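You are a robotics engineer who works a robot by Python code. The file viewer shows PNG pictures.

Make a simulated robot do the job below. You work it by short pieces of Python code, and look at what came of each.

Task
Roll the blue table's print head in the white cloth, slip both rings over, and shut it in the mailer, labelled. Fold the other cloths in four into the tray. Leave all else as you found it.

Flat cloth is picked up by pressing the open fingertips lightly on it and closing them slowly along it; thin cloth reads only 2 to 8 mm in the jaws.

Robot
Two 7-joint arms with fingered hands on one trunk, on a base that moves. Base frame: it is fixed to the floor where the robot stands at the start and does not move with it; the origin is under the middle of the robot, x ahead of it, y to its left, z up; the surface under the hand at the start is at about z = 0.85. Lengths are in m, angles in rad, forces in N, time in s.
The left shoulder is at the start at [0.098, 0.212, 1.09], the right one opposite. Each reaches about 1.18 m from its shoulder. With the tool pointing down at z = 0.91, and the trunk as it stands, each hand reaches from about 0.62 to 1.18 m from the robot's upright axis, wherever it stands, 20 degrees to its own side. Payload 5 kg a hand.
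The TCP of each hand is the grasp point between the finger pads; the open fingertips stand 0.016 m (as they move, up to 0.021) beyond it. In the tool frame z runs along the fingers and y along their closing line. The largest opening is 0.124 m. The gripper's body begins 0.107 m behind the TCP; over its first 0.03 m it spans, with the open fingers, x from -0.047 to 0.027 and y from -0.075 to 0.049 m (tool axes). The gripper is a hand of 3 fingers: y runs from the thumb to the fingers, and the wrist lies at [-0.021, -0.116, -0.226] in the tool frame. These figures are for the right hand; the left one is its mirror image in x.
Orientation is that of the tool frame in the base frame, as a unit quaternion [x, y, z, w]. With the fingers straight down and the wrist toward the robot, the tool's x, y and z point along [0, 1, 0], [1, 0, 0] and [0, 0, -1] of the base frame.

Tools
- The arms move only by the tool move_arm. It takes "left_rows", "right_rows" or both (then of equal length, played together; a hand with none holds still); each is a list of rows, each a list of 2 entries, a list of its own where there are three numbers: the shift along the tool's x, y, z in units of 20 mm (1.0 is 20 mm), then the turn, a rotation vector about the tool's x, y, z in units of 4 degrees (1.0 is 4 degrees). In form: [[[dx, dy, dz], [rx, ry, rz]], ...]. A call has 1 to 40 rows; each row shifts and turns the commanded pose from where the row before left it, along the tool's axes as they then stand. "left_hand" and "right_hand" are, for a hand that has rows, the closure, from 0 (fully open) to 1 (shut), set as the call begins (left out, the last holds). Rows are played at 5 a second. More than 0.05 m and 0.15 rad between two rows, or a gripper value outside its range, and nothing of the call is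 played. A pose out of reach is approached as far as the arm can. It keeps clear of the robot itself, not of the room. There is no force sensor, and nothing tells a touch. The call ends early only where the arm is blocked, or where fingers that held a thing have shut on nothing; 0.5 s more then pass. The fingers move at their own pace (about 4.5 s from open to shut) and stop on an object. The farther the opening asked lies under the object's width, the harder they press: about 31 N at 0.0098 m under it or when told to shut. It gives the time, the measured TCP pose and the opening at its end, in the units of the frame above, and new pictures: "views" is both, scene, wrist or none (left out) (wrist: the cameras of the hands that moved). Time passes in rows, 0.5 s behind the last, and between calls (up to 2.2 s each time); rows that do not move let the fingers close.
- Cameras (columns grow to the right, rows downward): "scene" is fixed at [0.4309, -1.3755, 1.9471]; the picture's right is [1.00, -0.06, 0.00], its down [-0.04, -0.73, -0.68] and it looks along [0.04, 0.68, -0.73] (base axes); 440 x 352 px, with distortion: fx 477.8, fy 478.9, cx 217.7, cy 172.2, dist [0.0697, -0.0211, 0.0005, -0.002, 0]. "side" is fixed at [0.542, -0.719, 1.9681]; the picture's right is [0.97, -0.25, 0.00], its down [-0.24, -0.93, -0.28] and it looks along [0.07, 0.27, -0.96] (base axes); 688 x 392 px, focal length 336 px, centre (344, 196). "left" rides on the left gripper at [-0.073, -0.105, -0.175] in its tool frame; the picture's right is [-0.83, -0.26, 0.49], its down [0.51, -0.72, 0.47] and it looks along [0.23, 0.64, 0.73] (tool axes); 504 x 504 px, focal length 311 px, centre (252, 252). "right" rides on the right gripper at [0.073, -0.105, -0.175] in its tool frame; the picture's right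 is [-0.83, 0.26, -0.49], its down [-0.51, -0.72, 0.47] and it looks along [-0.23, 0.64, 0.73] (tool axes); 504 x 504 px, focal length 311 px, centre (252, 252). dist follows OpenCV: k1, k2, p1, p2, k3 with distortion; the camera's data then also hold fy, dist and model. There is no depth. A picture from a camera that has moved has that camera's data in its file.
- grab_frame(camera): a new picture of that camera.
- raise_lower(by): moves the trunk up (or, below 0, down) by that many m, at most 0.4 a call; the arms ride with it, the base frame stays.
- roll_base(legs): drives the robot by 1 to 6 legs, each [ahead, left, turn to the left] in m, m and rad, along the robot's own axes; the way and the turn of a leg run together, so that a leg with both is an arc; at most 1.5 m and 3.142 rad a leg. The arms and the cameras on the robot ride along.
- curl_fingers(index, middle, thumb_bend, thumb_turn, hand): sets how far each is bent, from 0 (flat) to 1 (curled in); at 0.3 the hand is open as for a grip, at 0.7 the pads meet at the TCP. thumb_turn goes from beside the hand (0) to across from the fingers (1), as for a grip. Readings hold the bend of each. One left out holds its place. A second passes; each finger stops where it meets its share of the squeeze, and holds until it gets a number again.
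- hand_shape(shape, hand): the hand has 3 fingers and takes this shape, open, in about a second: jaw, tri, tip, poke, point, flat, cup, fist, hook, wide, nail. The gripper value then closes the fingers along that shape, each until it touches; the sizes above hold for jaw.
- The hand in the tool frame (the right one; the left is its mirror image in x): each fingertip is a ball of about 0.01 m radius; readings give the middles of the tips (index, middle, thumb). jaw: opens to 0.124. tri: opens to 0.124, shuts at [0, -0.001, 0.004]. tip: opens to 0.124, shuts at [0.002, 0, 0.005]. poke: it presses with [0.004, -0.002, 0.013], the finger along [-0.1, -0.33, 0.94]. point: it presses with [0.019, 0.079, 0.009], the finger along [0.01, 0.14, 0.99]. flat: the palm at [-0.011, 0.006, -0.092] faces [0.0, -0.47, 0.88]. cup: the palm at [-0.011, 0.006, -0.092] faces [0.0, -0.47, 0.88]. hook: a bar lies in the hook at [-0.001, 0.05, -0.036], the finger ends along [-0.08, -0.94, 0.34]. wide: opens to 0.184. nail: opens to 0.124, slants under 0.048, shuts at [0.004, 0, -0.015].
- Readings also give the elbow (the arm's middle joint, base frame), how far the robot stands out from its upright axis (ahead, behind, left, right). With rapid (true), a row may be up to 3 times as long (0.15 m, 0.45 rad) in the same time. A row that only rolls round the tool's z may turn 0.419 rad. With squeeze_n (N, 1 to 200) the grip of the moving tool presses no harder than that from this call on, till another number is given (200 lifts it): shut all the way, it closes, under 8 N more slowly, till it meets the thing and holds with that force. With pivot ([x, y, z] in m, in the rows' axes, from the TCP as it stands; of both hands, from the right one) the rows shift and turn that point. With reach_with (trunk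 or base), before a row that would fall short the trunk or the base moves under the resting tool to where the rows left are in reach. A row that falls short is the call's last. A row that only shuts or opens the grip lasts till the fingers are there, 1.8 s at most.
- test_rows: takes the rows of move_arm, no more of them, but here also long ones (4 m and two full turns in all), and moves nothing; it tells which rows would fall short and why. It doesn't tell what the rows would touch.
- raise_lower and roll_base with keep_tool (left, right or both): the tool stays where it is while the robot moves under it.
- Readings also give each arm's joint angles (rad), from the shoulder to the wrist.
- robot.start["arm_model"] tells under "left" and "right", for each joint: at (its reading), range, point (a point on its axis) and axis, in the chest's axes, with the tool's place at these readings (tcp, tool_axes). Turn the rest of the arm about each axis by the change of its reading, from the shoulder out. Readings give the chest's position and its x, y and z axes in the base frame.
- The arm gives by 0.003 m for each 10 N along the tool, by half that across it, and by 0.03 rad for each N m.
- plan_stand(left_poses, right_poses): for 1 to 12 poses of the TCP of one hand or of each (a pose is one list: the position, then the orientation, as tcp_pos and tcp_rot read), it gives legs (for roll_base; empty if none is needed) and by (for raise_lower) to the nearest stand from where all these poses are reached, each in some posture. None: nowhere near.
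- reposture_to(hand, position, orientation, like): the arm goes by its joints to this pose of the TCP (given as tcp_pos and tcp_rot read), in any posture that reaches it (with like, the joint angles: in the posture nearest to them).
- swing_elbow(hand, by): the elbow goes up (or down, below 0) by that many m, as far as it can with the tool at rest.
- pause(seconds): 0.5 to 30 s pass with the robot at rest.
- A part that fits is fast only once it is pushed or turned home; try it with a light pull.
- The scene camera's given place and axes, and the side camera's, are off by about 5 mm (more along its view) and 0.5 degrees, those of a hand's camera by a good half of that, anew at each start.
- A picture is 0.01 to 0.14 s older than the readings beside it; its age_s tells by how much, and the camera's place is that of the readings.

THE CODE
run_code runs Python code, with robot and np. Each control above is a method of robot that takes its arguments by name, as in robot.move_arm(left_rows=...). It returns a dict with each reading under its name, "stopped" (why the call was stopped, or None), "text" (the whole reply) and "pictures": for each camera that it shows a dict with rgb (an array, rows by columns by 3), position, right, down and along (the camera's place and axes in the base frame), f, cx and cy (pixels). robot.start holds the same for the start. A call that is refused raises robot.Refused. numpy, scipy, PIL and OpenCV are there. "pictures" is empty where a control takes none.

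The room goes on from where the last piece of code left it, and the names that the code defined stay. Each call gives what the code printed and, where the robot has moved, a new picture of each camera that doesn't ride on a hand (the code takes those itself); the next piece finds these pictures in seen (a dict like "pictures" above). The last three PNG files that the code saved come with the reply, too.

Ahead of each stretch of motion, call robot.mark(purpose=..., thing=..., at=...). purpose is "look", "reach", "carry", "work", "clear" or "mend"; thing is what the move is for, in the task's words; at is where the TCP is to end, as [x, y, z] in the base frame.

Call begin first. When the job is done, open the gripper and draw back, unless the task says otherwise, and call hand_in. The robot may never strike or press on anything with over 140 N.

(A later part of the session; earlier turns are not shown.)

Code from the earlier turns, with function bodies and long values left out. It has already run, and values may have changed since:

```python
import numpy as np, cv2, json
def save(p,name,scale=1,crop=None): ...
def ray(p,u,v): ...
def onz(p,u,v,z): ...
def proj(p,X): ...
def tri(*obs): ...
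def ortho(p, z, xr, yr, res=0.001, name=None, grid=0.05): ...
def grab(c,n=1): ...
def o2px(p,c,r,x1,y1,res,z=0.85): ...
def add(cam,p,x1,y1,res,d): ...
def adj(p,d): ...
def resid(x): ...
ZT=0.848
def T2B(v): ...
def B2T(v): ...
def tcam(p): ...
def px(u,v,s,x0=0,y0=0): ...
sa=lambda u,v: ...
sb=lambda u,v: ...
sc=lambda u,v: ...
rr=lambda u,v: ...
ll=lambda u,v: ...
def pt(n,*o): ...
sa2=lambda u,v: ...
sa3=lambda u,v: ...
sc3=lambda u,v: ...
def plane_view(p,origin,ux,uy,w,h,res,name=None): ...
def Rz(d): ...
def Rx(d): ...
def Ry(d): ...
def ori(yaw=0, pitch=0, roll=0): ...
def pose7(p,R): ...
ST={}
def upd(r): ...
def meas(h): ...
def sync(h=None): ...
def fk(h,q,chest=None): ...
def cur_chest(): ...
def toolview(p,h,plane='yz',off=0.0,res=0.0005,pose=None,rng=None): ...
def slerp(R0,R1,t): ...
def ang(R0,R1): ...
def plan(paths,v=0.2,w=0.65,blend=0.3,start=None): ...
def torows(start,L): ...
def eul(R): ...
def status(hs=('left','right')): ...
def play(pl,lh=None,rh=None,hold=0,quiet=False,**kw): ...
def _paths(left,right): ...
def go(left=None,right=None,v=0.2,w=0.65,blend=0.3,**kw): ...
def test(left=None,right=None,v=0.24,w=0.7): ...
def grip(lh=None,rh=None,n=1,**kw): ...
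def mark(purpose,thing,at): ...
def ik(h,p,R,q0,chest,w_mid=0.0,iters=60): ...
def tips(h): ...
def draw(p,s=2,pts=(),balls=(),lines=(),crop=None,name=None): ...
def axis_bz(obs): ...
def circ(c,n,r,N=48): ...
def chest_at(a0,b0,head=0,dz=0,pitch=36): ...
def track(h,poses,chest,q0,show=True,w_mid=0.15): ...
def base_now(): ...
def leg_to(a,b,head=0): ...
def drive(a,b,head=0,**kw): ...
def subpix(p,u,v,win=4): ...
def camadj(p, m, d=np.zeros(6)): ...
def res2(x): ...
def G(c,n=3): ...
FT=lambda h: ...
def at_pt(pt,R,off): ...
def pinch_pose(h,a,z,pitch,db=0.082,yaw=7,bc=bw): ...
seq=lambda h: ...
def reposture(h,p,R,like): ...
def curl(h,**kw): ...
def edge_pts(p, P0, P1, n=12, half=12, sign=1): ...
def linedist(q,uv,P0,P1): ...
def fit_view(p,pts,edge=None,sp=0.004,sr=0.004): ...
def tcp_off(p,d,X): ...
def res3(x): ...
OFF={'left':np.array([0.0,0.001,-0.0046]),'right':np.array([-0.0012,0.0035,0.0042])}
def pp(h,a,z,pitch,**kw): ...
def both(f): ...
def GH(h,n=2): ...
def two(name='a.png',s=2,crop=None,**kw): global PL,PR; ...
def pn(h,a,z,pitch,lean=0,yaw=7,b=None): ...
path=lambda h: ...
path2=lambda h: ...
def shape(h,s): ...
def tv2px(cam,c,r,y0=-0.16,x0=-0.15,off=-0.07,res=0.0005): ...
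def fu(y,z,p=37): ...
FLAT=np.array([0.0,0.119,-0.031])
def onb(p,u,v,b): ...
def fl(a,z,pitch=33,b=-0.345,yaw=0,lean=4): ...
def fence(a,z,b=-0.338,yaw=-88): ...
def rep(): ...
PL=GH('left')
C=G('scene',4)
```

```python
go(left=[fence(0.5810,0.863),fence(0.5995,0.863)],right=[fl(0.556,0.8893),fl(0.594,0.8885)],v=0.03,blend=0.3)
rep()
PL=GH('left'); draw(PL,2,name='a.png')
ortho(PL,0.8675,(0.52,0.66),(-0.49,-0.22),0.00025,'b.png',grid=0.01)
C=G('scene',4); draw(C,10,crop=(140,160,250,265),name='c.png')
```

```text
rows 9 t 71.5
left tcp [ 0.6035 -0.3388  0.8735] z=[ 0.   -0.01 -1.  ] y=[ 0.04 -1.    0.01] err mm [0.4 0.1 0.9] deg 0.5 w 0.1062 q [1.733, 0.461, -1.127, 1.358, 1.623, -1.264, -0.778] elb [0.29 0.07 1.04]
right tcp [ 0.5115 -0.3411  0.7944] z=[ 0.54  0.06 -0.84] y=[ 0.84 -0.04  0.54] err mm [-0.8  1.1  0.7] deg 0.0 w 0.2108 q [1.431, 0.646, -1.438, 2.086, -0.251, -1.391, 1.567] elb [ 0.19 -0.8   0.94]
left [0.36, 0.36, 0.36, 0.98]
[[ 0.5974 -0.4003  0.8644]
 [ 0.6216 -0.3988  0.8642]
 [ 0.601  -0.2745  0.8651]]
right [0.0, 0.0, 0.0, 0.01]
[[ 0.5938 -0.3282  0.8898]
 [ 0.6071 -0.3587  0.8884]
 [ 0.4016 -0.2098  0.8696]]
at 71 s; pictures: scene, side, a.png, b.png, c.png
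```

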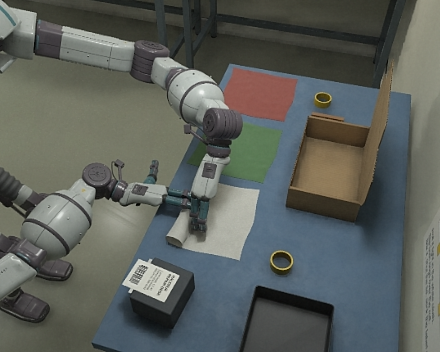

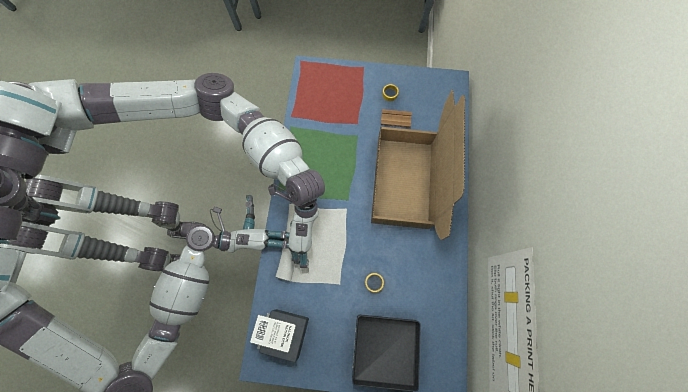

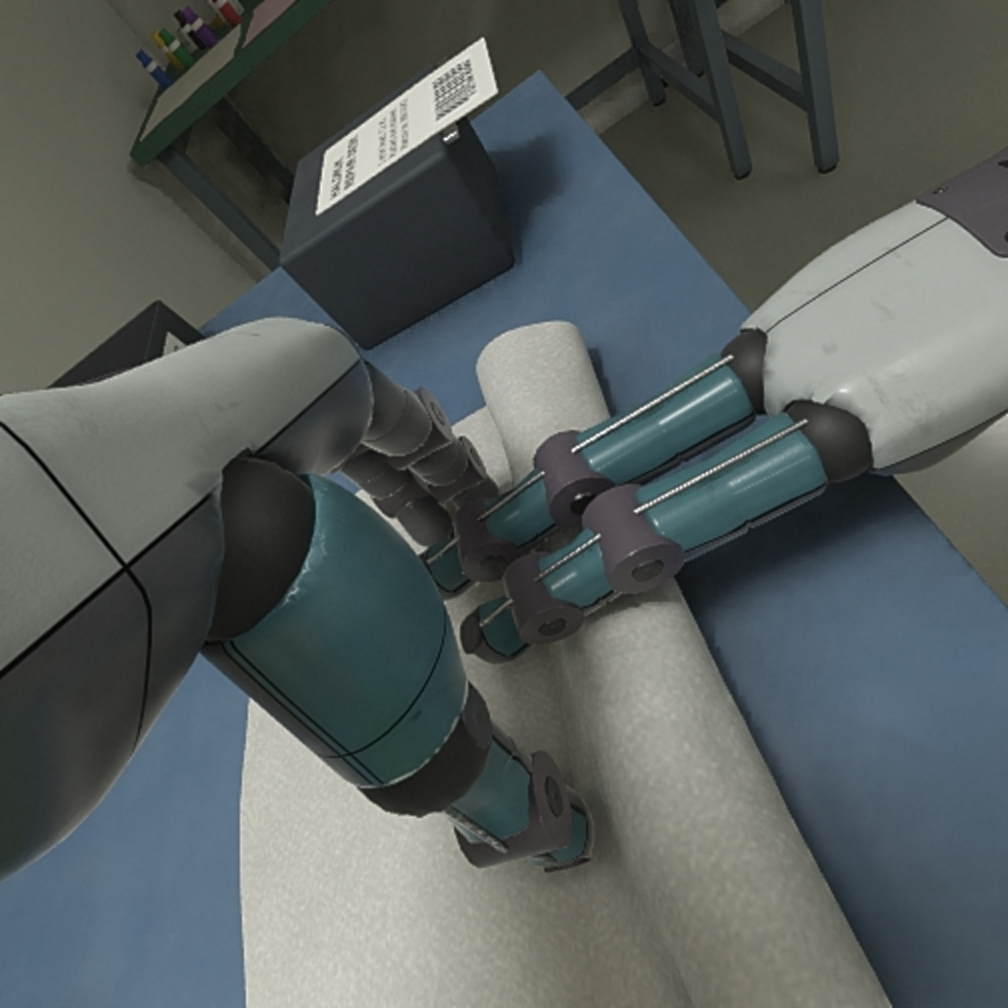

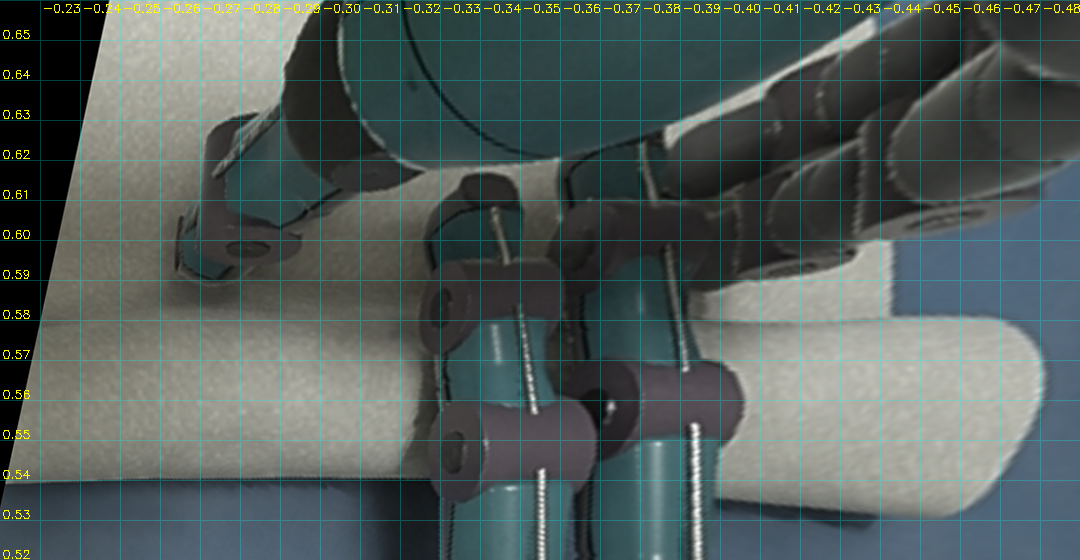

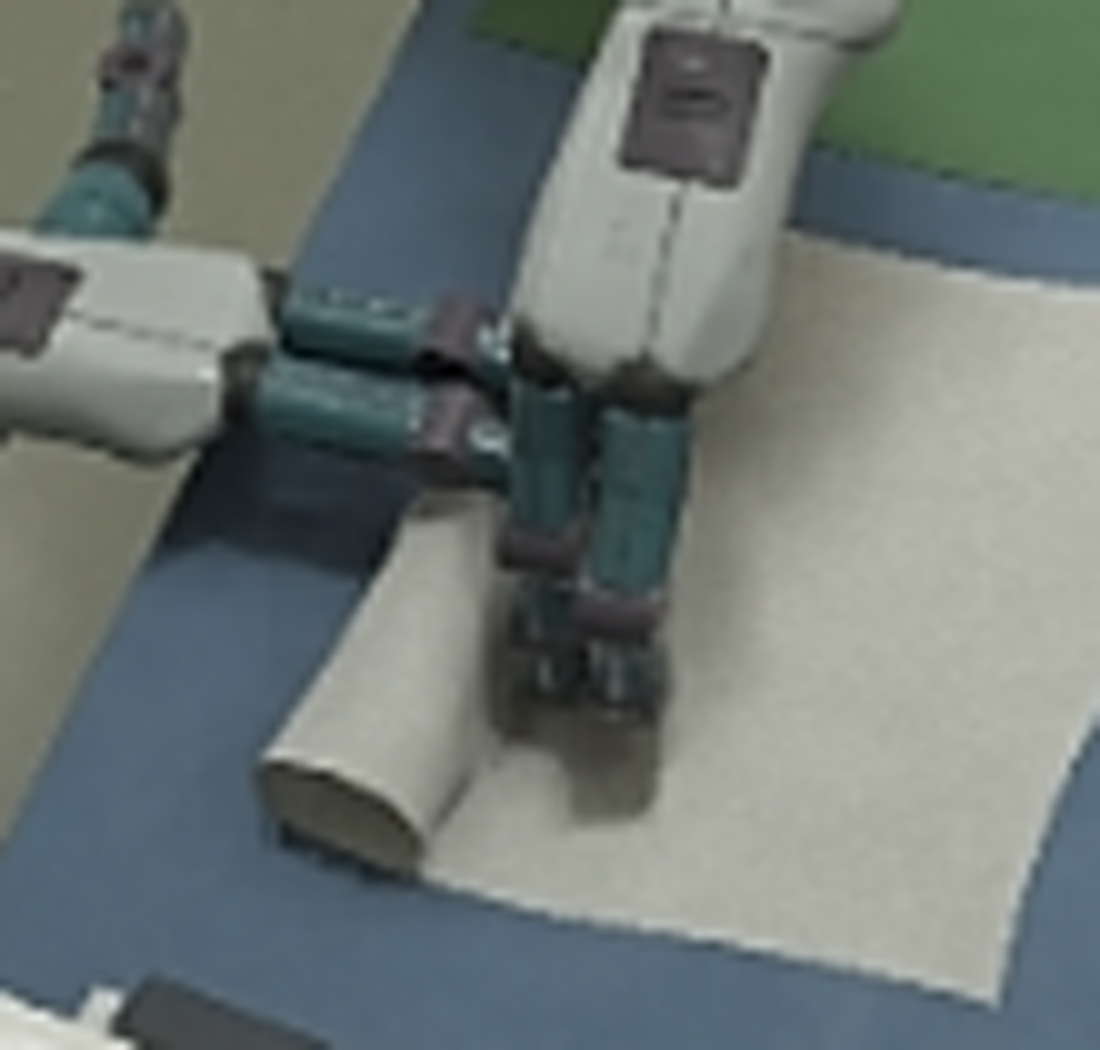

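```python
go(left=[fence(0.5985,0.863),fence(0.5985,0.863),fence(0.6155,0.863)],right=[fl(0.594,0.8852),fl(0.610,0.8842),fl(0.644,0.882)],v=0.035,blend=0.3)
rep()
PL=GH('left'); draw(PL,2,name='a.png')
ortho(PL,0.8675,(0.54,0.68),(-0.49,-0.22),0.00025,'b.png',grid=0.01)
C=G('scene',4); draw(C,10,crop=(140,160,250,265),name='c.png')
```

```text
rows 10 t 74.7
left tcp [ 0.62   -0.3386  0.8729] z=[ 0.   -0.01 -1.  ] y=[ 0.04 -1.    0.01] err mm [0.9 0.3 0.3] deg 0.5 w 0.1062 q [1.742, 0.433, -1.122, 1.293, 1.628, -1.274, -0.815] elb [0.29 0.05 1.04]
right tcp [ 0.5606 -0.3413  0.7896] z=[ 0.55  0.06 -0.83] y=[ 0.84 -0.04  0.55] err mm [-1.7  0.9  2.4] deg 0.3 w 0.211 q [1.466, 0.621, -1.429, 1.97, -0.222, -1.304, 1.574] elb [ 0.2  -0.79  0.94]
left [0.36, 0.36, 0.36, 0.98]
[[ 0.6138 -0.4001  0.8637]
 [ 0.6381 -0.3986  0.8636]
 [ 0.6175 -0.2744  0.8645]]
right [0.0, 0.0, 0.0, 0.01]
[[ 0.6425 -0.3284  0.8854]
 [ 0.6558 -0.3584  0.89  ]
 [ 0.4505 -0.2099  0.8642]]
at 75 s; pictures: scene, side, a.png, b.png, c.png
```

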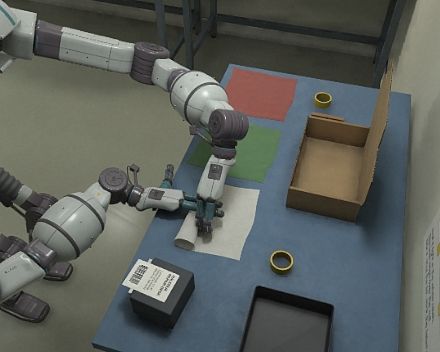

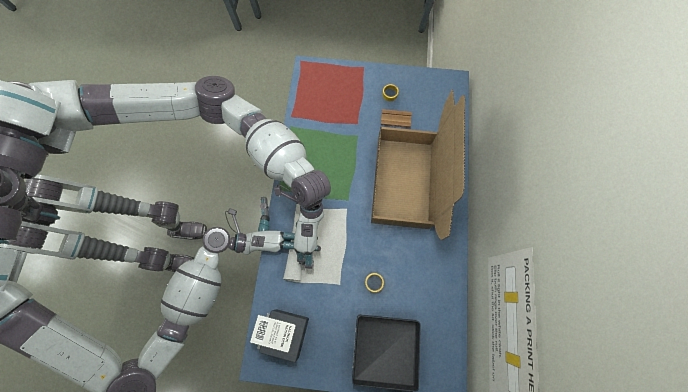

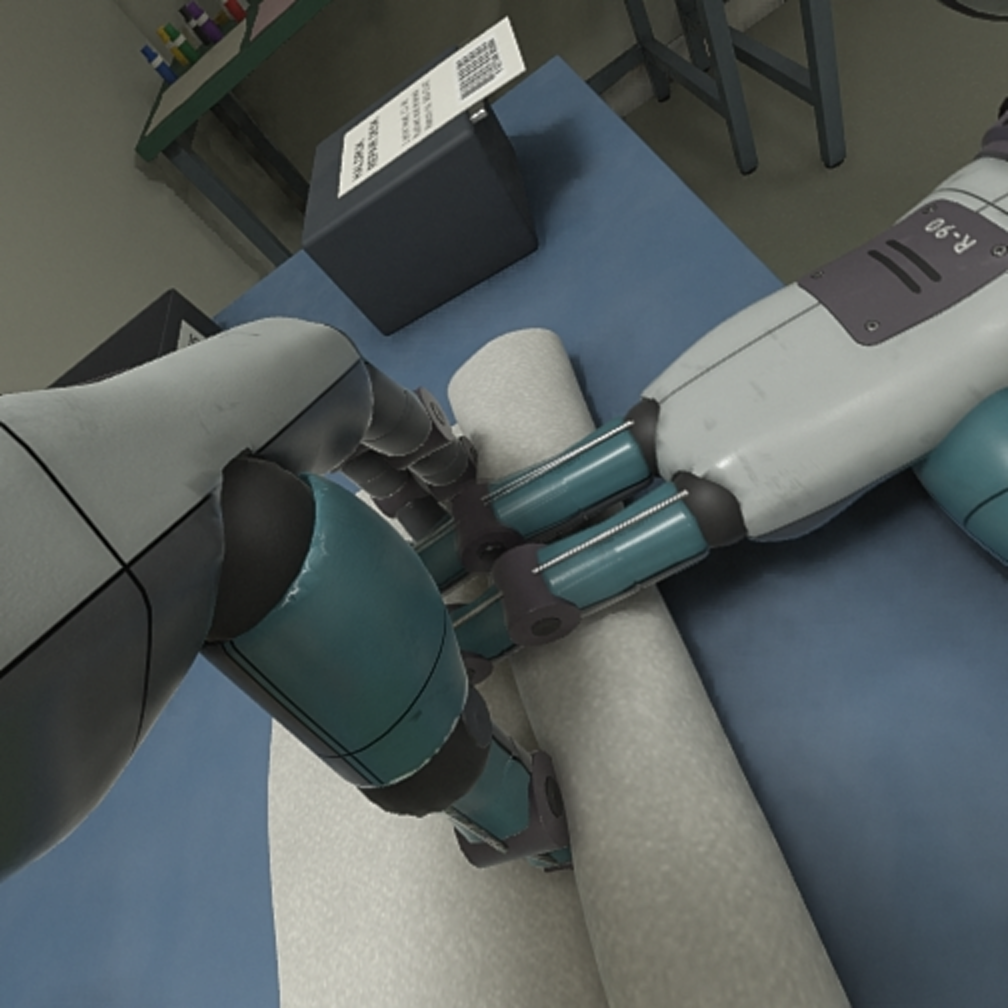

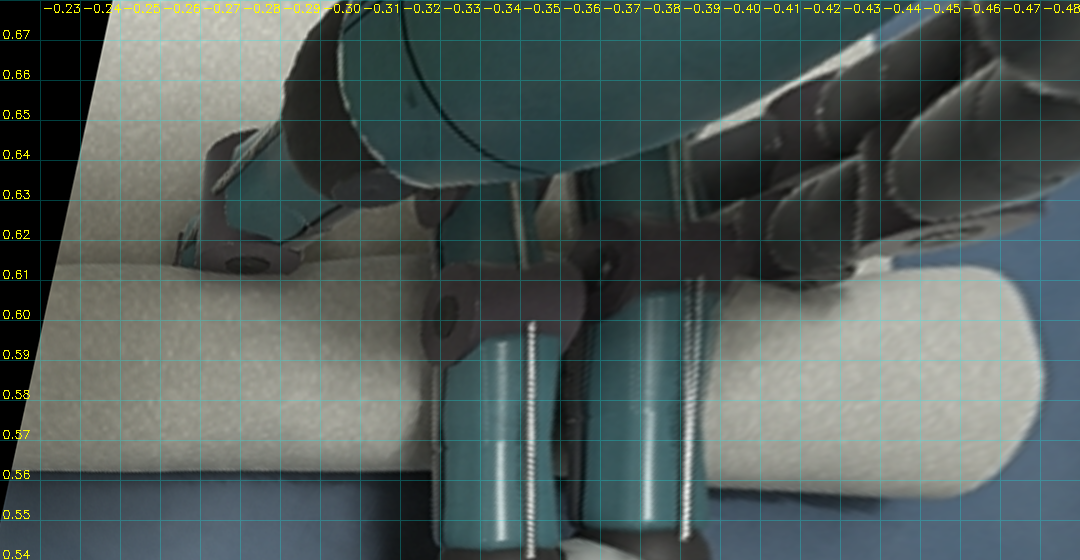

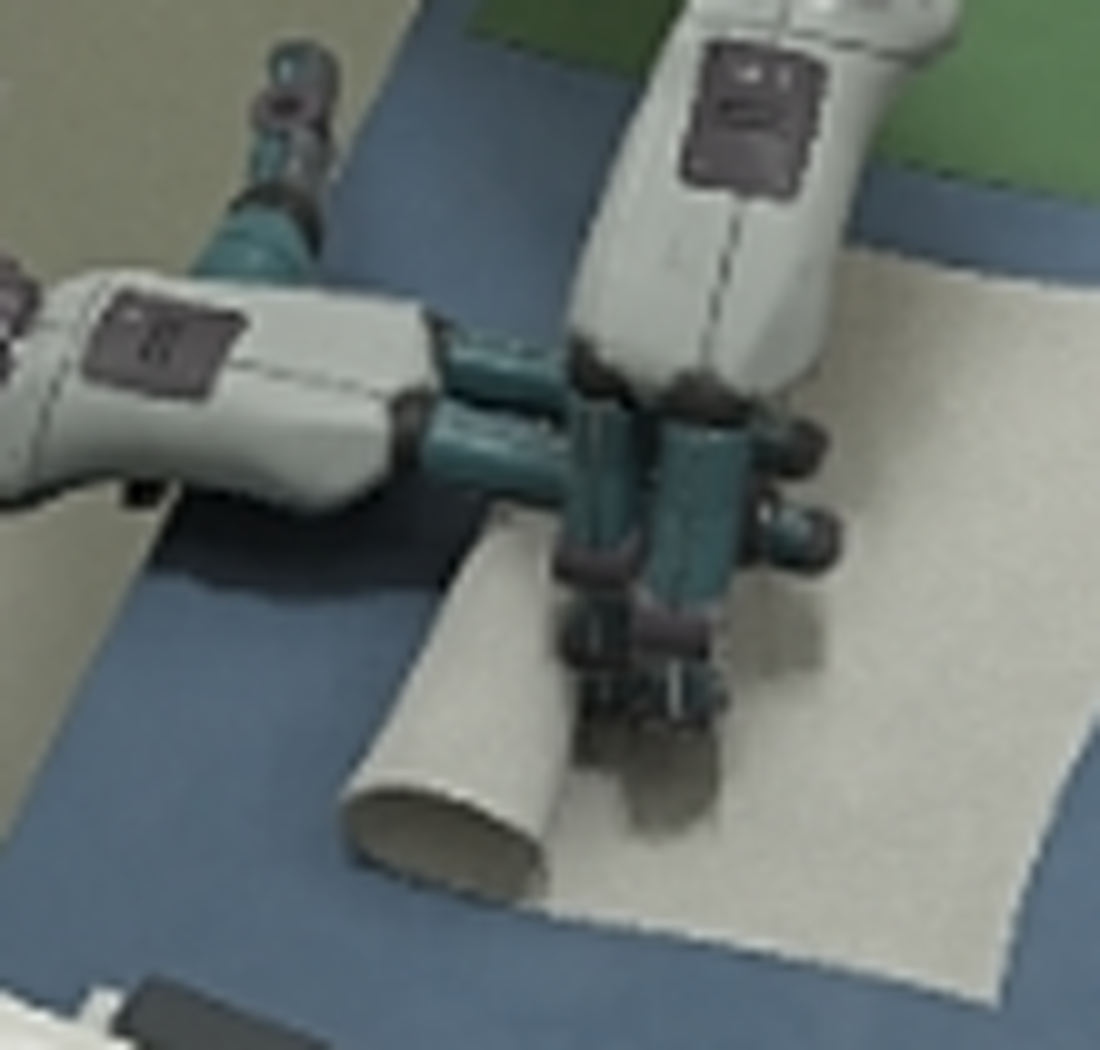

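```python
mark('mend','white cloth',fl(0.565,0.8865)[0])
go(left=[fence(0.607,0.863),fence(0.585,0.863)],right=[fl(0.610,0.8835),fl(0.566,0.8860)],v=0.04,blend=0.3)
rep()
def look_roll(a0,a1):
    global PL,C
    PL=GH('left'); draw(PL,2,name='a.png')
    ortho(PL,0.8675,(a0,a1),(-0.49,-0.22),0.00025,'b.png',grid=0.01)
    C=G('scene',6); u,v=proj(C,[(a0+a1)/2,-0.43,0.86]).astype(int); draw(C,14,crop=(u-38,v-45,u+38,v+25),name='c.png')
look_roll(0.50,0.64)
```

```text
rows 12 t 78.1
left tcp [ 0.5895 -0.3389  0.8731] z=[ 0.   -0.01 -1.  ] y=[ 0.04 -1.    0.01] err mm [0.9 0.  0.5] deg 0.4 w 0.1064 q [1.716, 0.478, -1.121, 1.408, 1.607, -1.262, -0.747] elb [0.28 0.07 1.03]
right tcp [ 0.4831 -0.342   0.7933] z=[ 0.55  0.06 -0.83] y=[ 0.83 -0.04  0.55] err mm [-1.2  0.2  2.1] deg 0.4 w 0.2112 q [1.408, 0.66, -1.457, 2.143, -0.291, -1.435, 1.578] elb [ 0.18 -0.81  0.93]
left [0.36, 0.36, 0.36, 0.98]
[[ 0.5833 -0.4004  0.8638]
 [ 0.6076 -0.3988  0.8637]
 [ 0.587  -0.2746  0.8648]]
right [0.0, 0.01, 0.0, 0.01]
[[ 0.5645 -0.3278  0.8911]
 [ 0.5782 -0.3601  0.8888]
 [ 0.373  -0.2104  0.8676]]
at 78 s; pictures: scene, side, a.png, b.png, c.png
```

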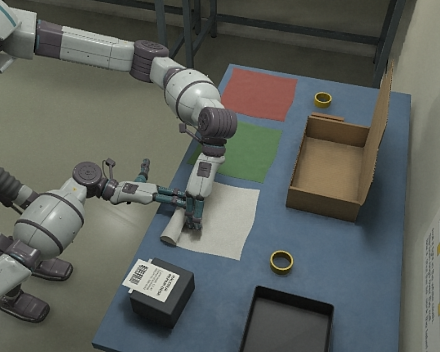

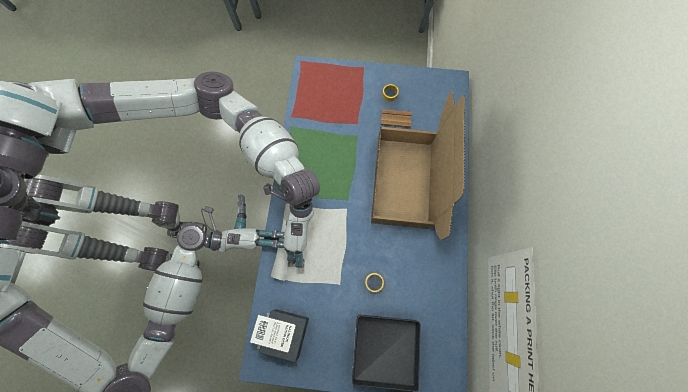

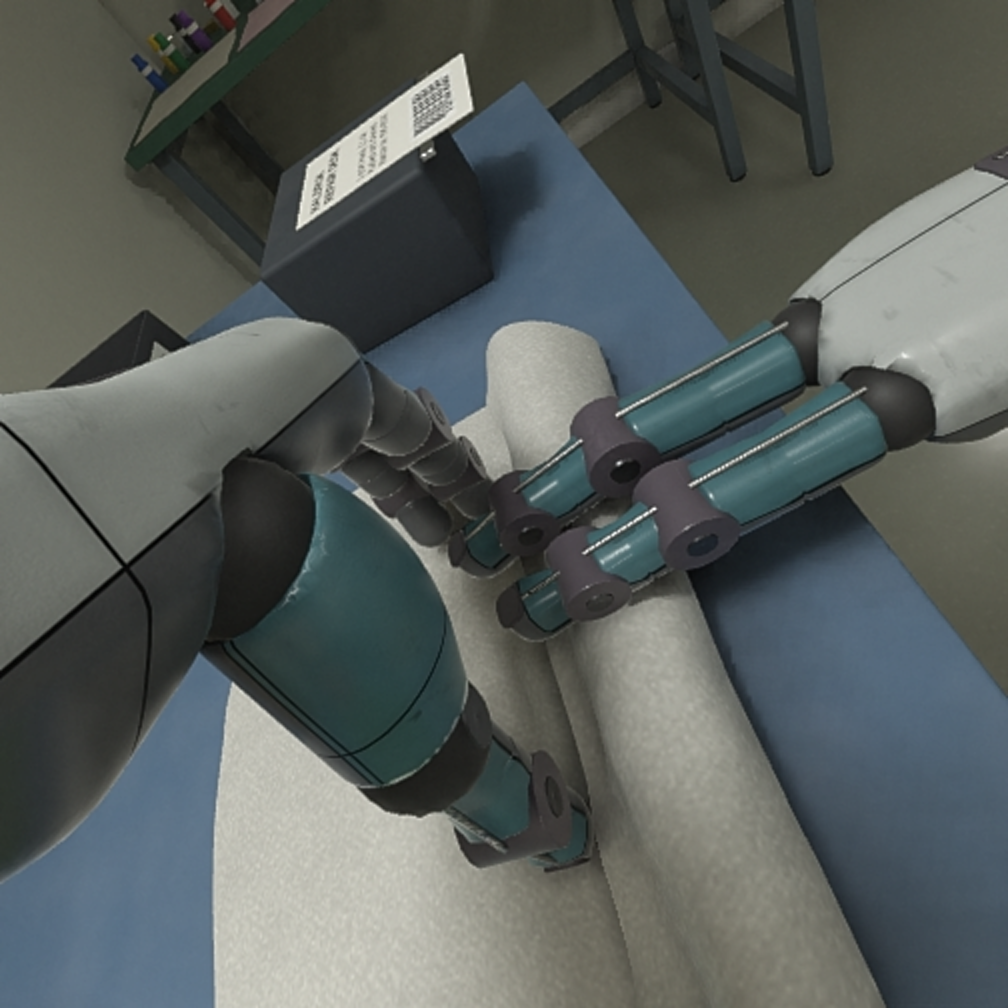

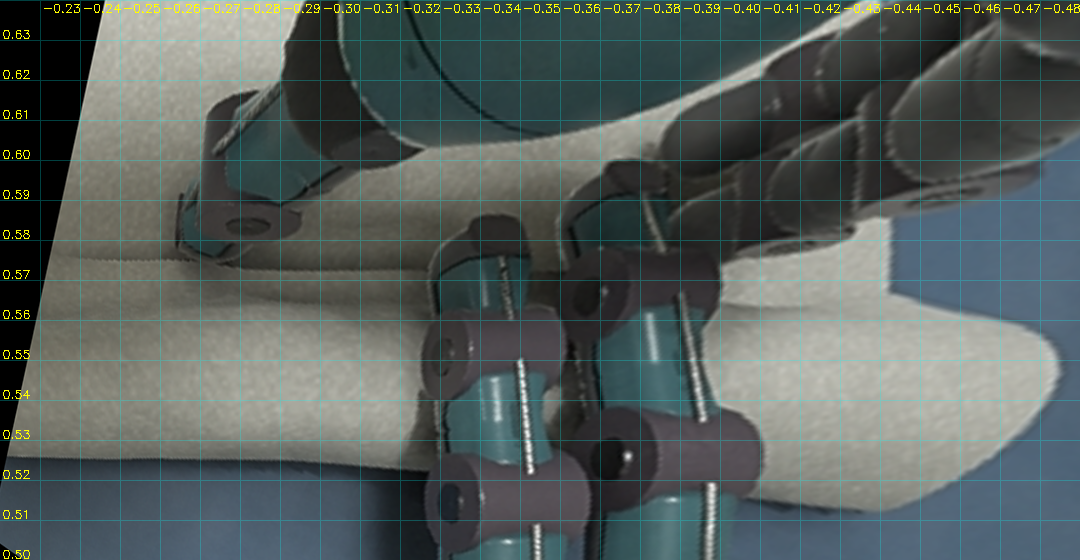

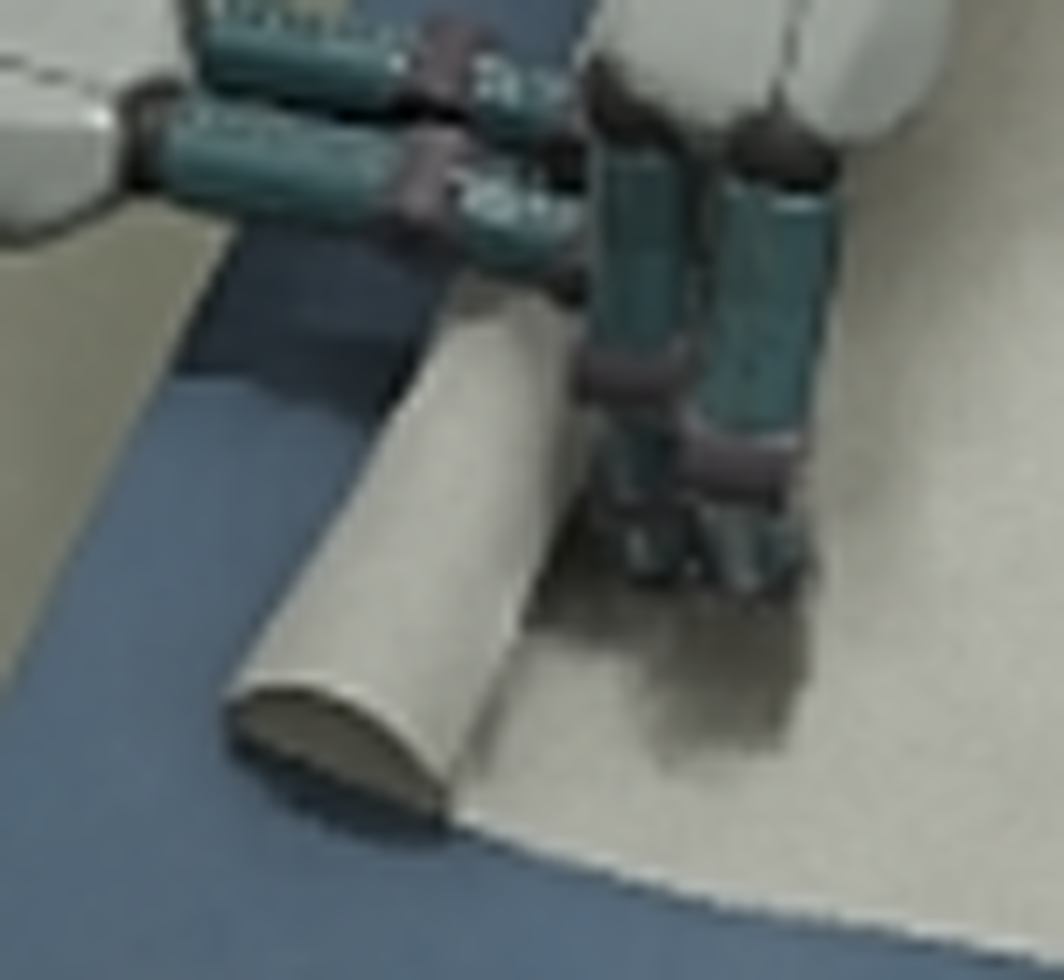

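```python
go(left=[fence(0.582,0.863)],right=[fl(0.543,0.8885)],v=0.04,blend=0.2)
rep(); look_roll(0.49,0.63)
```

```text
rows 4 t 79.4
left tcp [ 0.5872 -0.3387  0.8732] z=[ 0.   -0.01 -1.  ] y=[ 0.04 -1.    0.01] err mm [1.6 0.2 0.6] deg 0.4 w 0.1064 q [1.716, 0.482, -1.121, 1.419, 1.607, -1.262, -0.742] elb [0.28 0.07 1.03]
right tcp [ 0.4602 -0.3414  0.7948] z=[ 0.55  0.06 -0.83] y=[ 0.84 -0.04  0.55] err mm [-1.1  0.8  1.1] deg 0.3 w 0.2112 q [1.398, 0.667, -1.473, 2.19, -0.309, -1.478, 1.58] elb [ 0.17 -0.81  0.93]
left [0.36, 0.36, 0.36, 0.98]
[[ 0.581  -0.4002  0.8639]
 [ 0.6053 -0.3986  0.8638]
 [ 0.5846 -0.2744  0.8649]]
right [0.0, 0.01, 0.0, 0.01]
[[ 0.5417 -0.3274  0.8925]
 [ 0.5554 -0.3596  0.8902]
 [ 0.3501 -0.21    0.8694]]
at 80 s; pictures: scene, side, a.png, b.png, c.png
```

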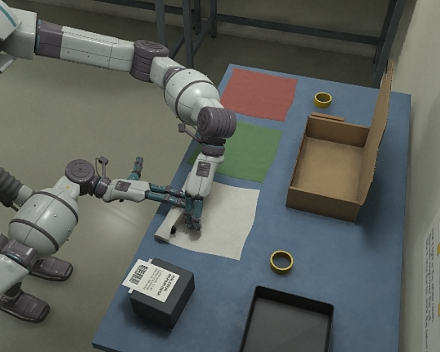

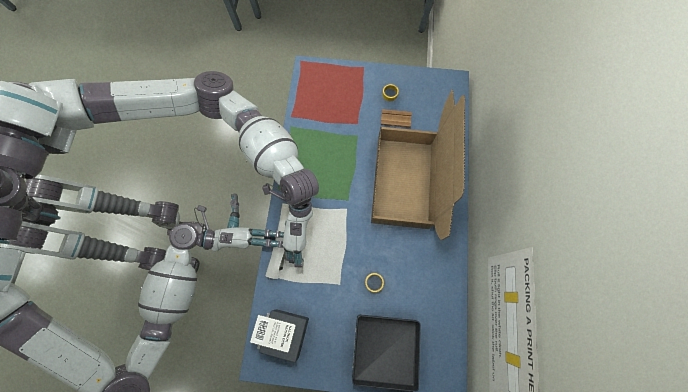

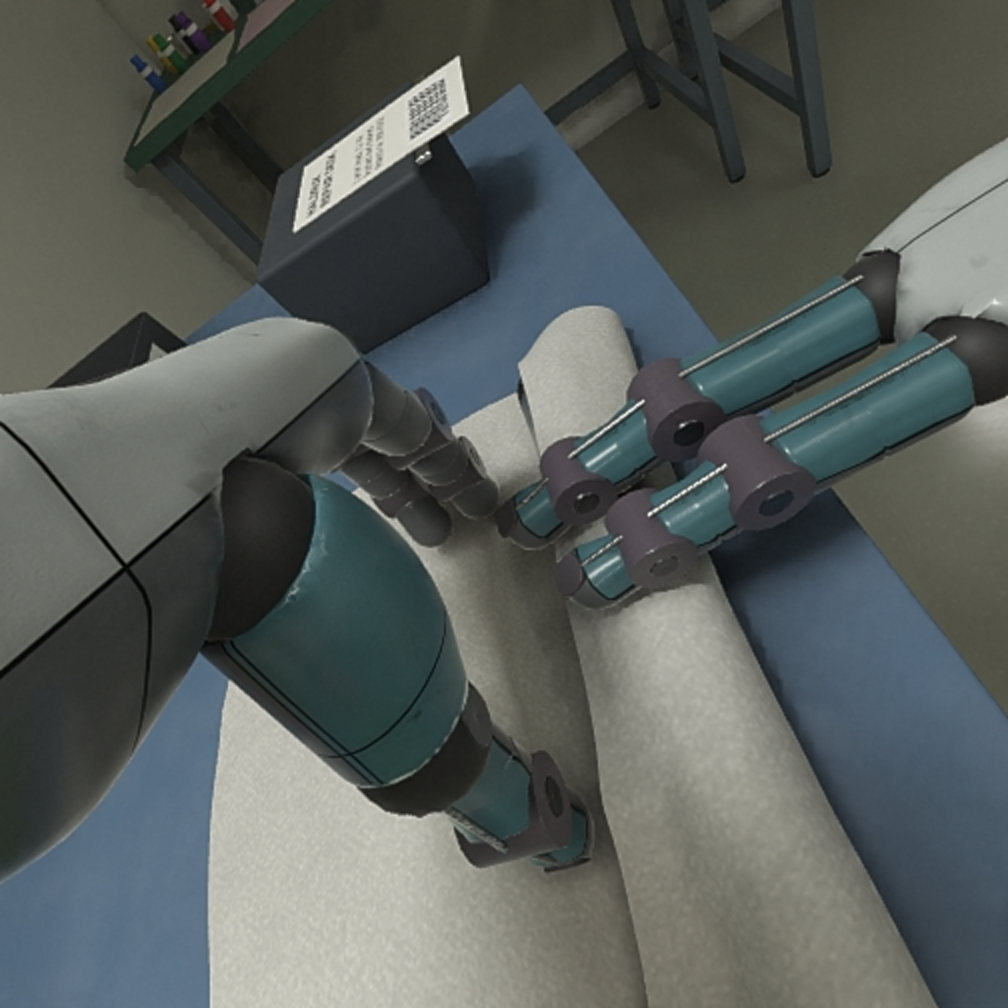

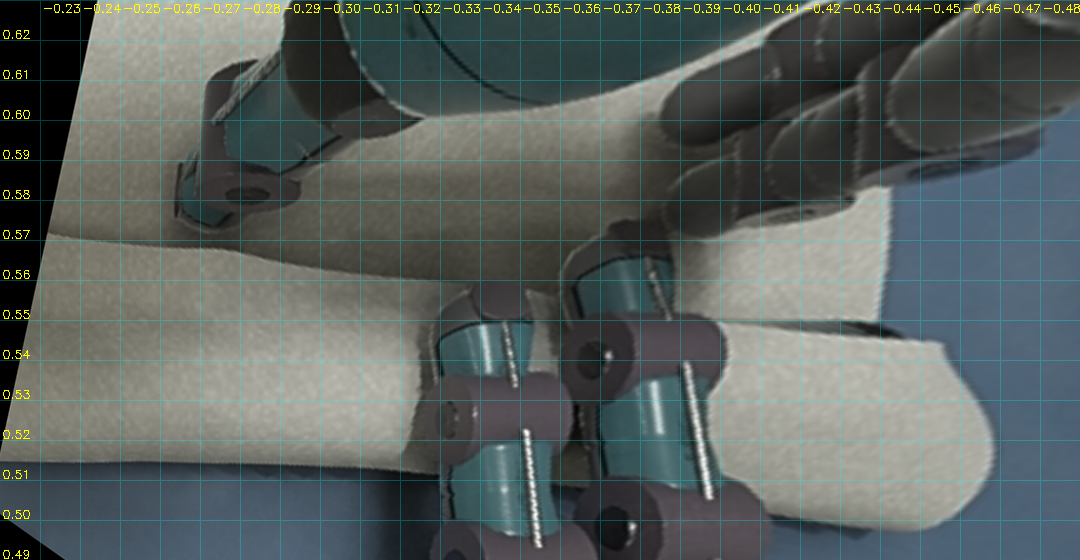

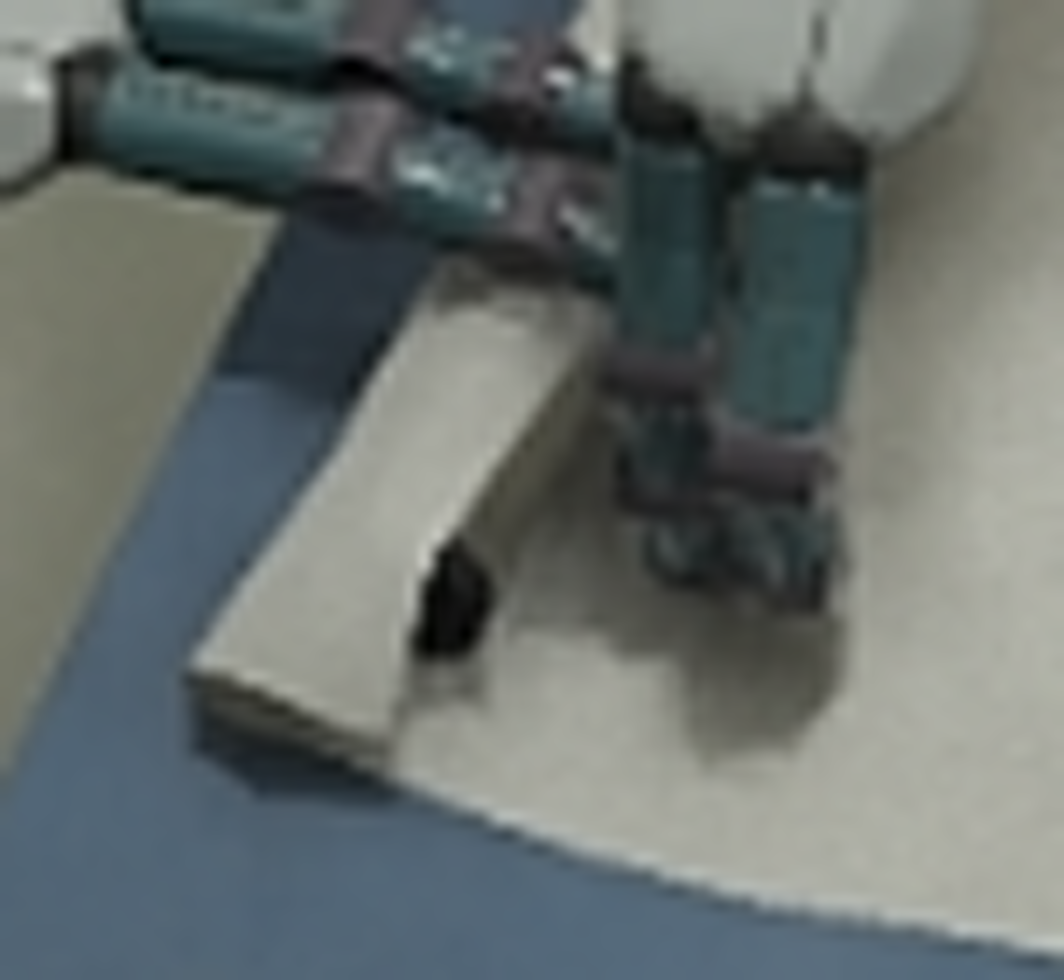

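```python
def fence(a,z,b=-0.340,yaw=-86.3):
    p,R=at_pt([a-0.0006,b,z-0.0012],ori(yaw,-0.4),np.array([-0.0036,0,0.005])); return p-OFF['left'],R
ZC=0.8698
go(left=[fence(0.585,0.89),fence(0.565,0.908),fence(0.549,0.906)],right=[fl(0.552,0.8878),fl(0.561,0.8868),fl(0.568,0.8860)],v=0.06,blend=0.3)
rep(); look_roll(0.49,0.63)
```

```text
rows 8 t 81.6
left tcp [ 0.5535 -0.3407  0.9147] z=[ 0.  0. -1.] y=[ 0.06 -1.   -0.  ] err mm [1.5 0.1 0.3] deg 0.4 w 0.1064 q [1.745, 0.531, -1.119, 1.557, 1.6, -1.276, -0.609] elb [0.28 0.1  1.04]
right tcp [ 0.4852 -0.3412  0.7926] z=[ 0.55  0.06 -0.84] y=[ 0.84 -0.04  0.55] err mm [-1.   1.   1.4] deg 0.1 w 0.211 q [1.419, 0.658, -1.464, 2.138, -0.283, -1.435, 1.581] elb [ 0.18 -0.81  0.93]
left [0.36, 0.36, 0.36, 0.98]
[[ 0.5487 -0.4023  0.9049]
 [ 0.5729 -0.4003  0.9048]
 [ 0.5495 -0.2766  0.907 ]]
right [0.0, 0.01, 0.0, 0.01]
[[ 0.5671 -0.3269  0.8901]
 [ 0.5808 -0.3591  0.8877]
 [ 0.3752 -0.2098  0.8674]]
at 82 s; pictures: scene, side, a.png, b.png, c.png
```

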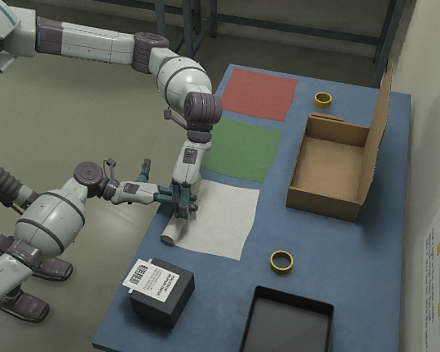

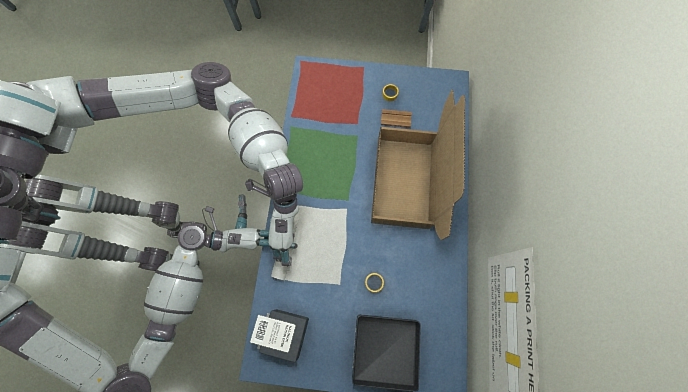

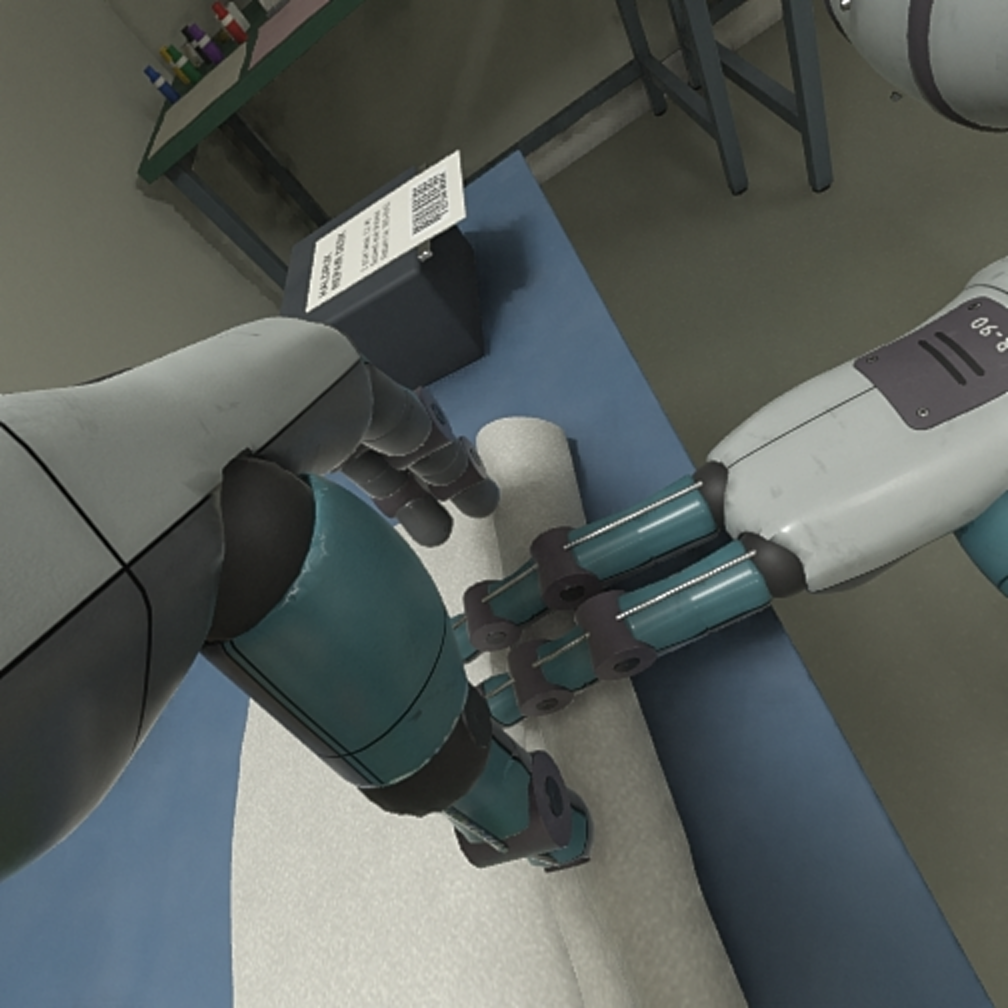

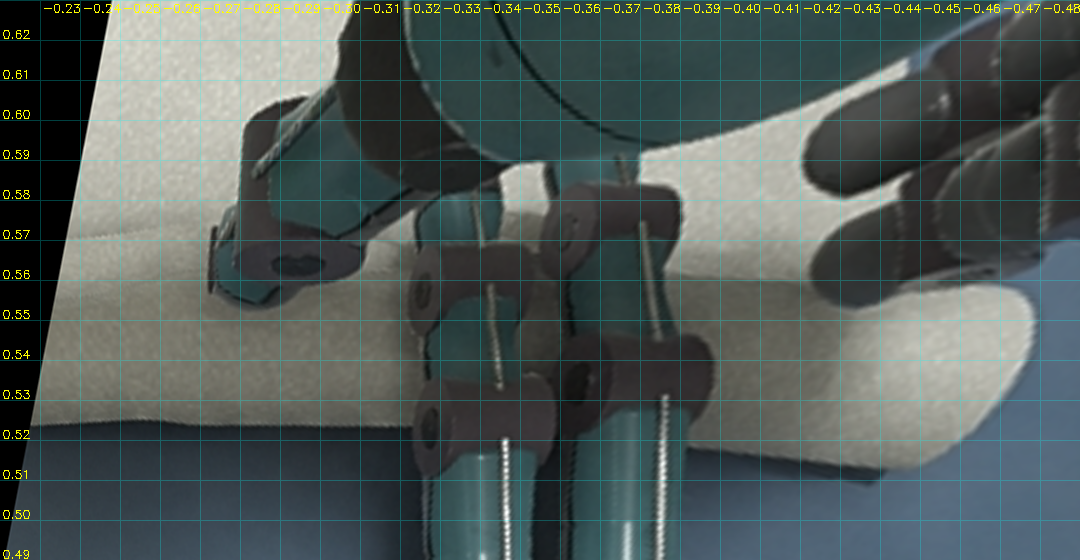

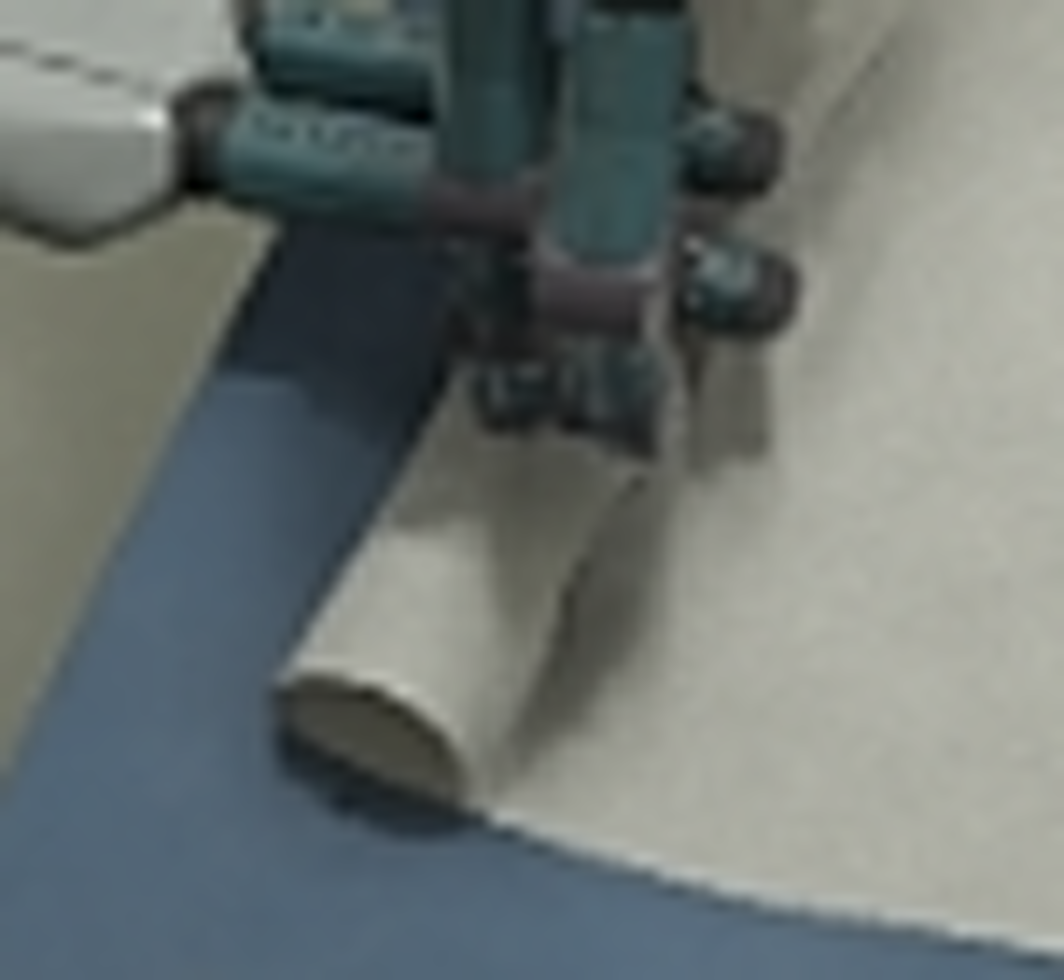

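```python
def fence(a,z,b=-0.340,yaw=-86.6):
    p,R=at_pt([a-0.0006,b,z-0.0004],ori(yaw,0.5),np.array([-0.0036,0,0.005])); return p-OFF['left'],R
AX=0.542
def arc(th,r,ax=None): t=np.radians(th); return fence((ax or AX)-r*np.sin(t),ZC-r*np.cos(t))
mark('work','white cloth',arc(284,0.0275)[0])
go(left=[arc(200,0.029),arc(220,0.0275),arc(240,0.0275),arc(262,0.0275),arc(284,0.0275)],v=0.03,blend=0.2)
rep(); status(['right']); look_roll(0.49,0.63)
```

```text
rows 10 t 84.0
left tcp [ 0.5733 -0.341   0.8732] z=[ 0.   -0.01 -1.  ] y=[ 0.06 -1.    0.01] err mm [ 1.7 -0.3  0.9] deg 0.2 w 0.106 q [1.702, 0.503, -1.121, 1.477, 1.585, -1.246, -0.686] elb [0.27 0.08 1.03]
left [0.36, 0.36, 0.36, 0.98]
[[ 0.5695 -0.4033  0.8645]
 [ 0.5927 -0.4006  0.8638]
 [ 0.5701 -0.2758  0.8644]]
right [0.0, 0.01, 0.0, 0.01]
[[ 0.5666 -0.3269  0.8901]
 [ 0.5804 -0.3591  0.8878]
 [ 0.3748 -0.2098  0.867 ]]
right tcp [ 0.485  -0.3411  0.7924] z=[ 0.55  0.06 -0.83] y=[ 0.84 -0.04  0.55] err mm [-1.3  1.   1.2] deg 0.3 w 0.211 q [1.417, 0.658, -1.464, 2.138, -0.284, -1.433, 1.583] elb [ 0.18 -0.81  0.93]
at 84 s; pictures: scene, side, a.png, b.png, c.png
```

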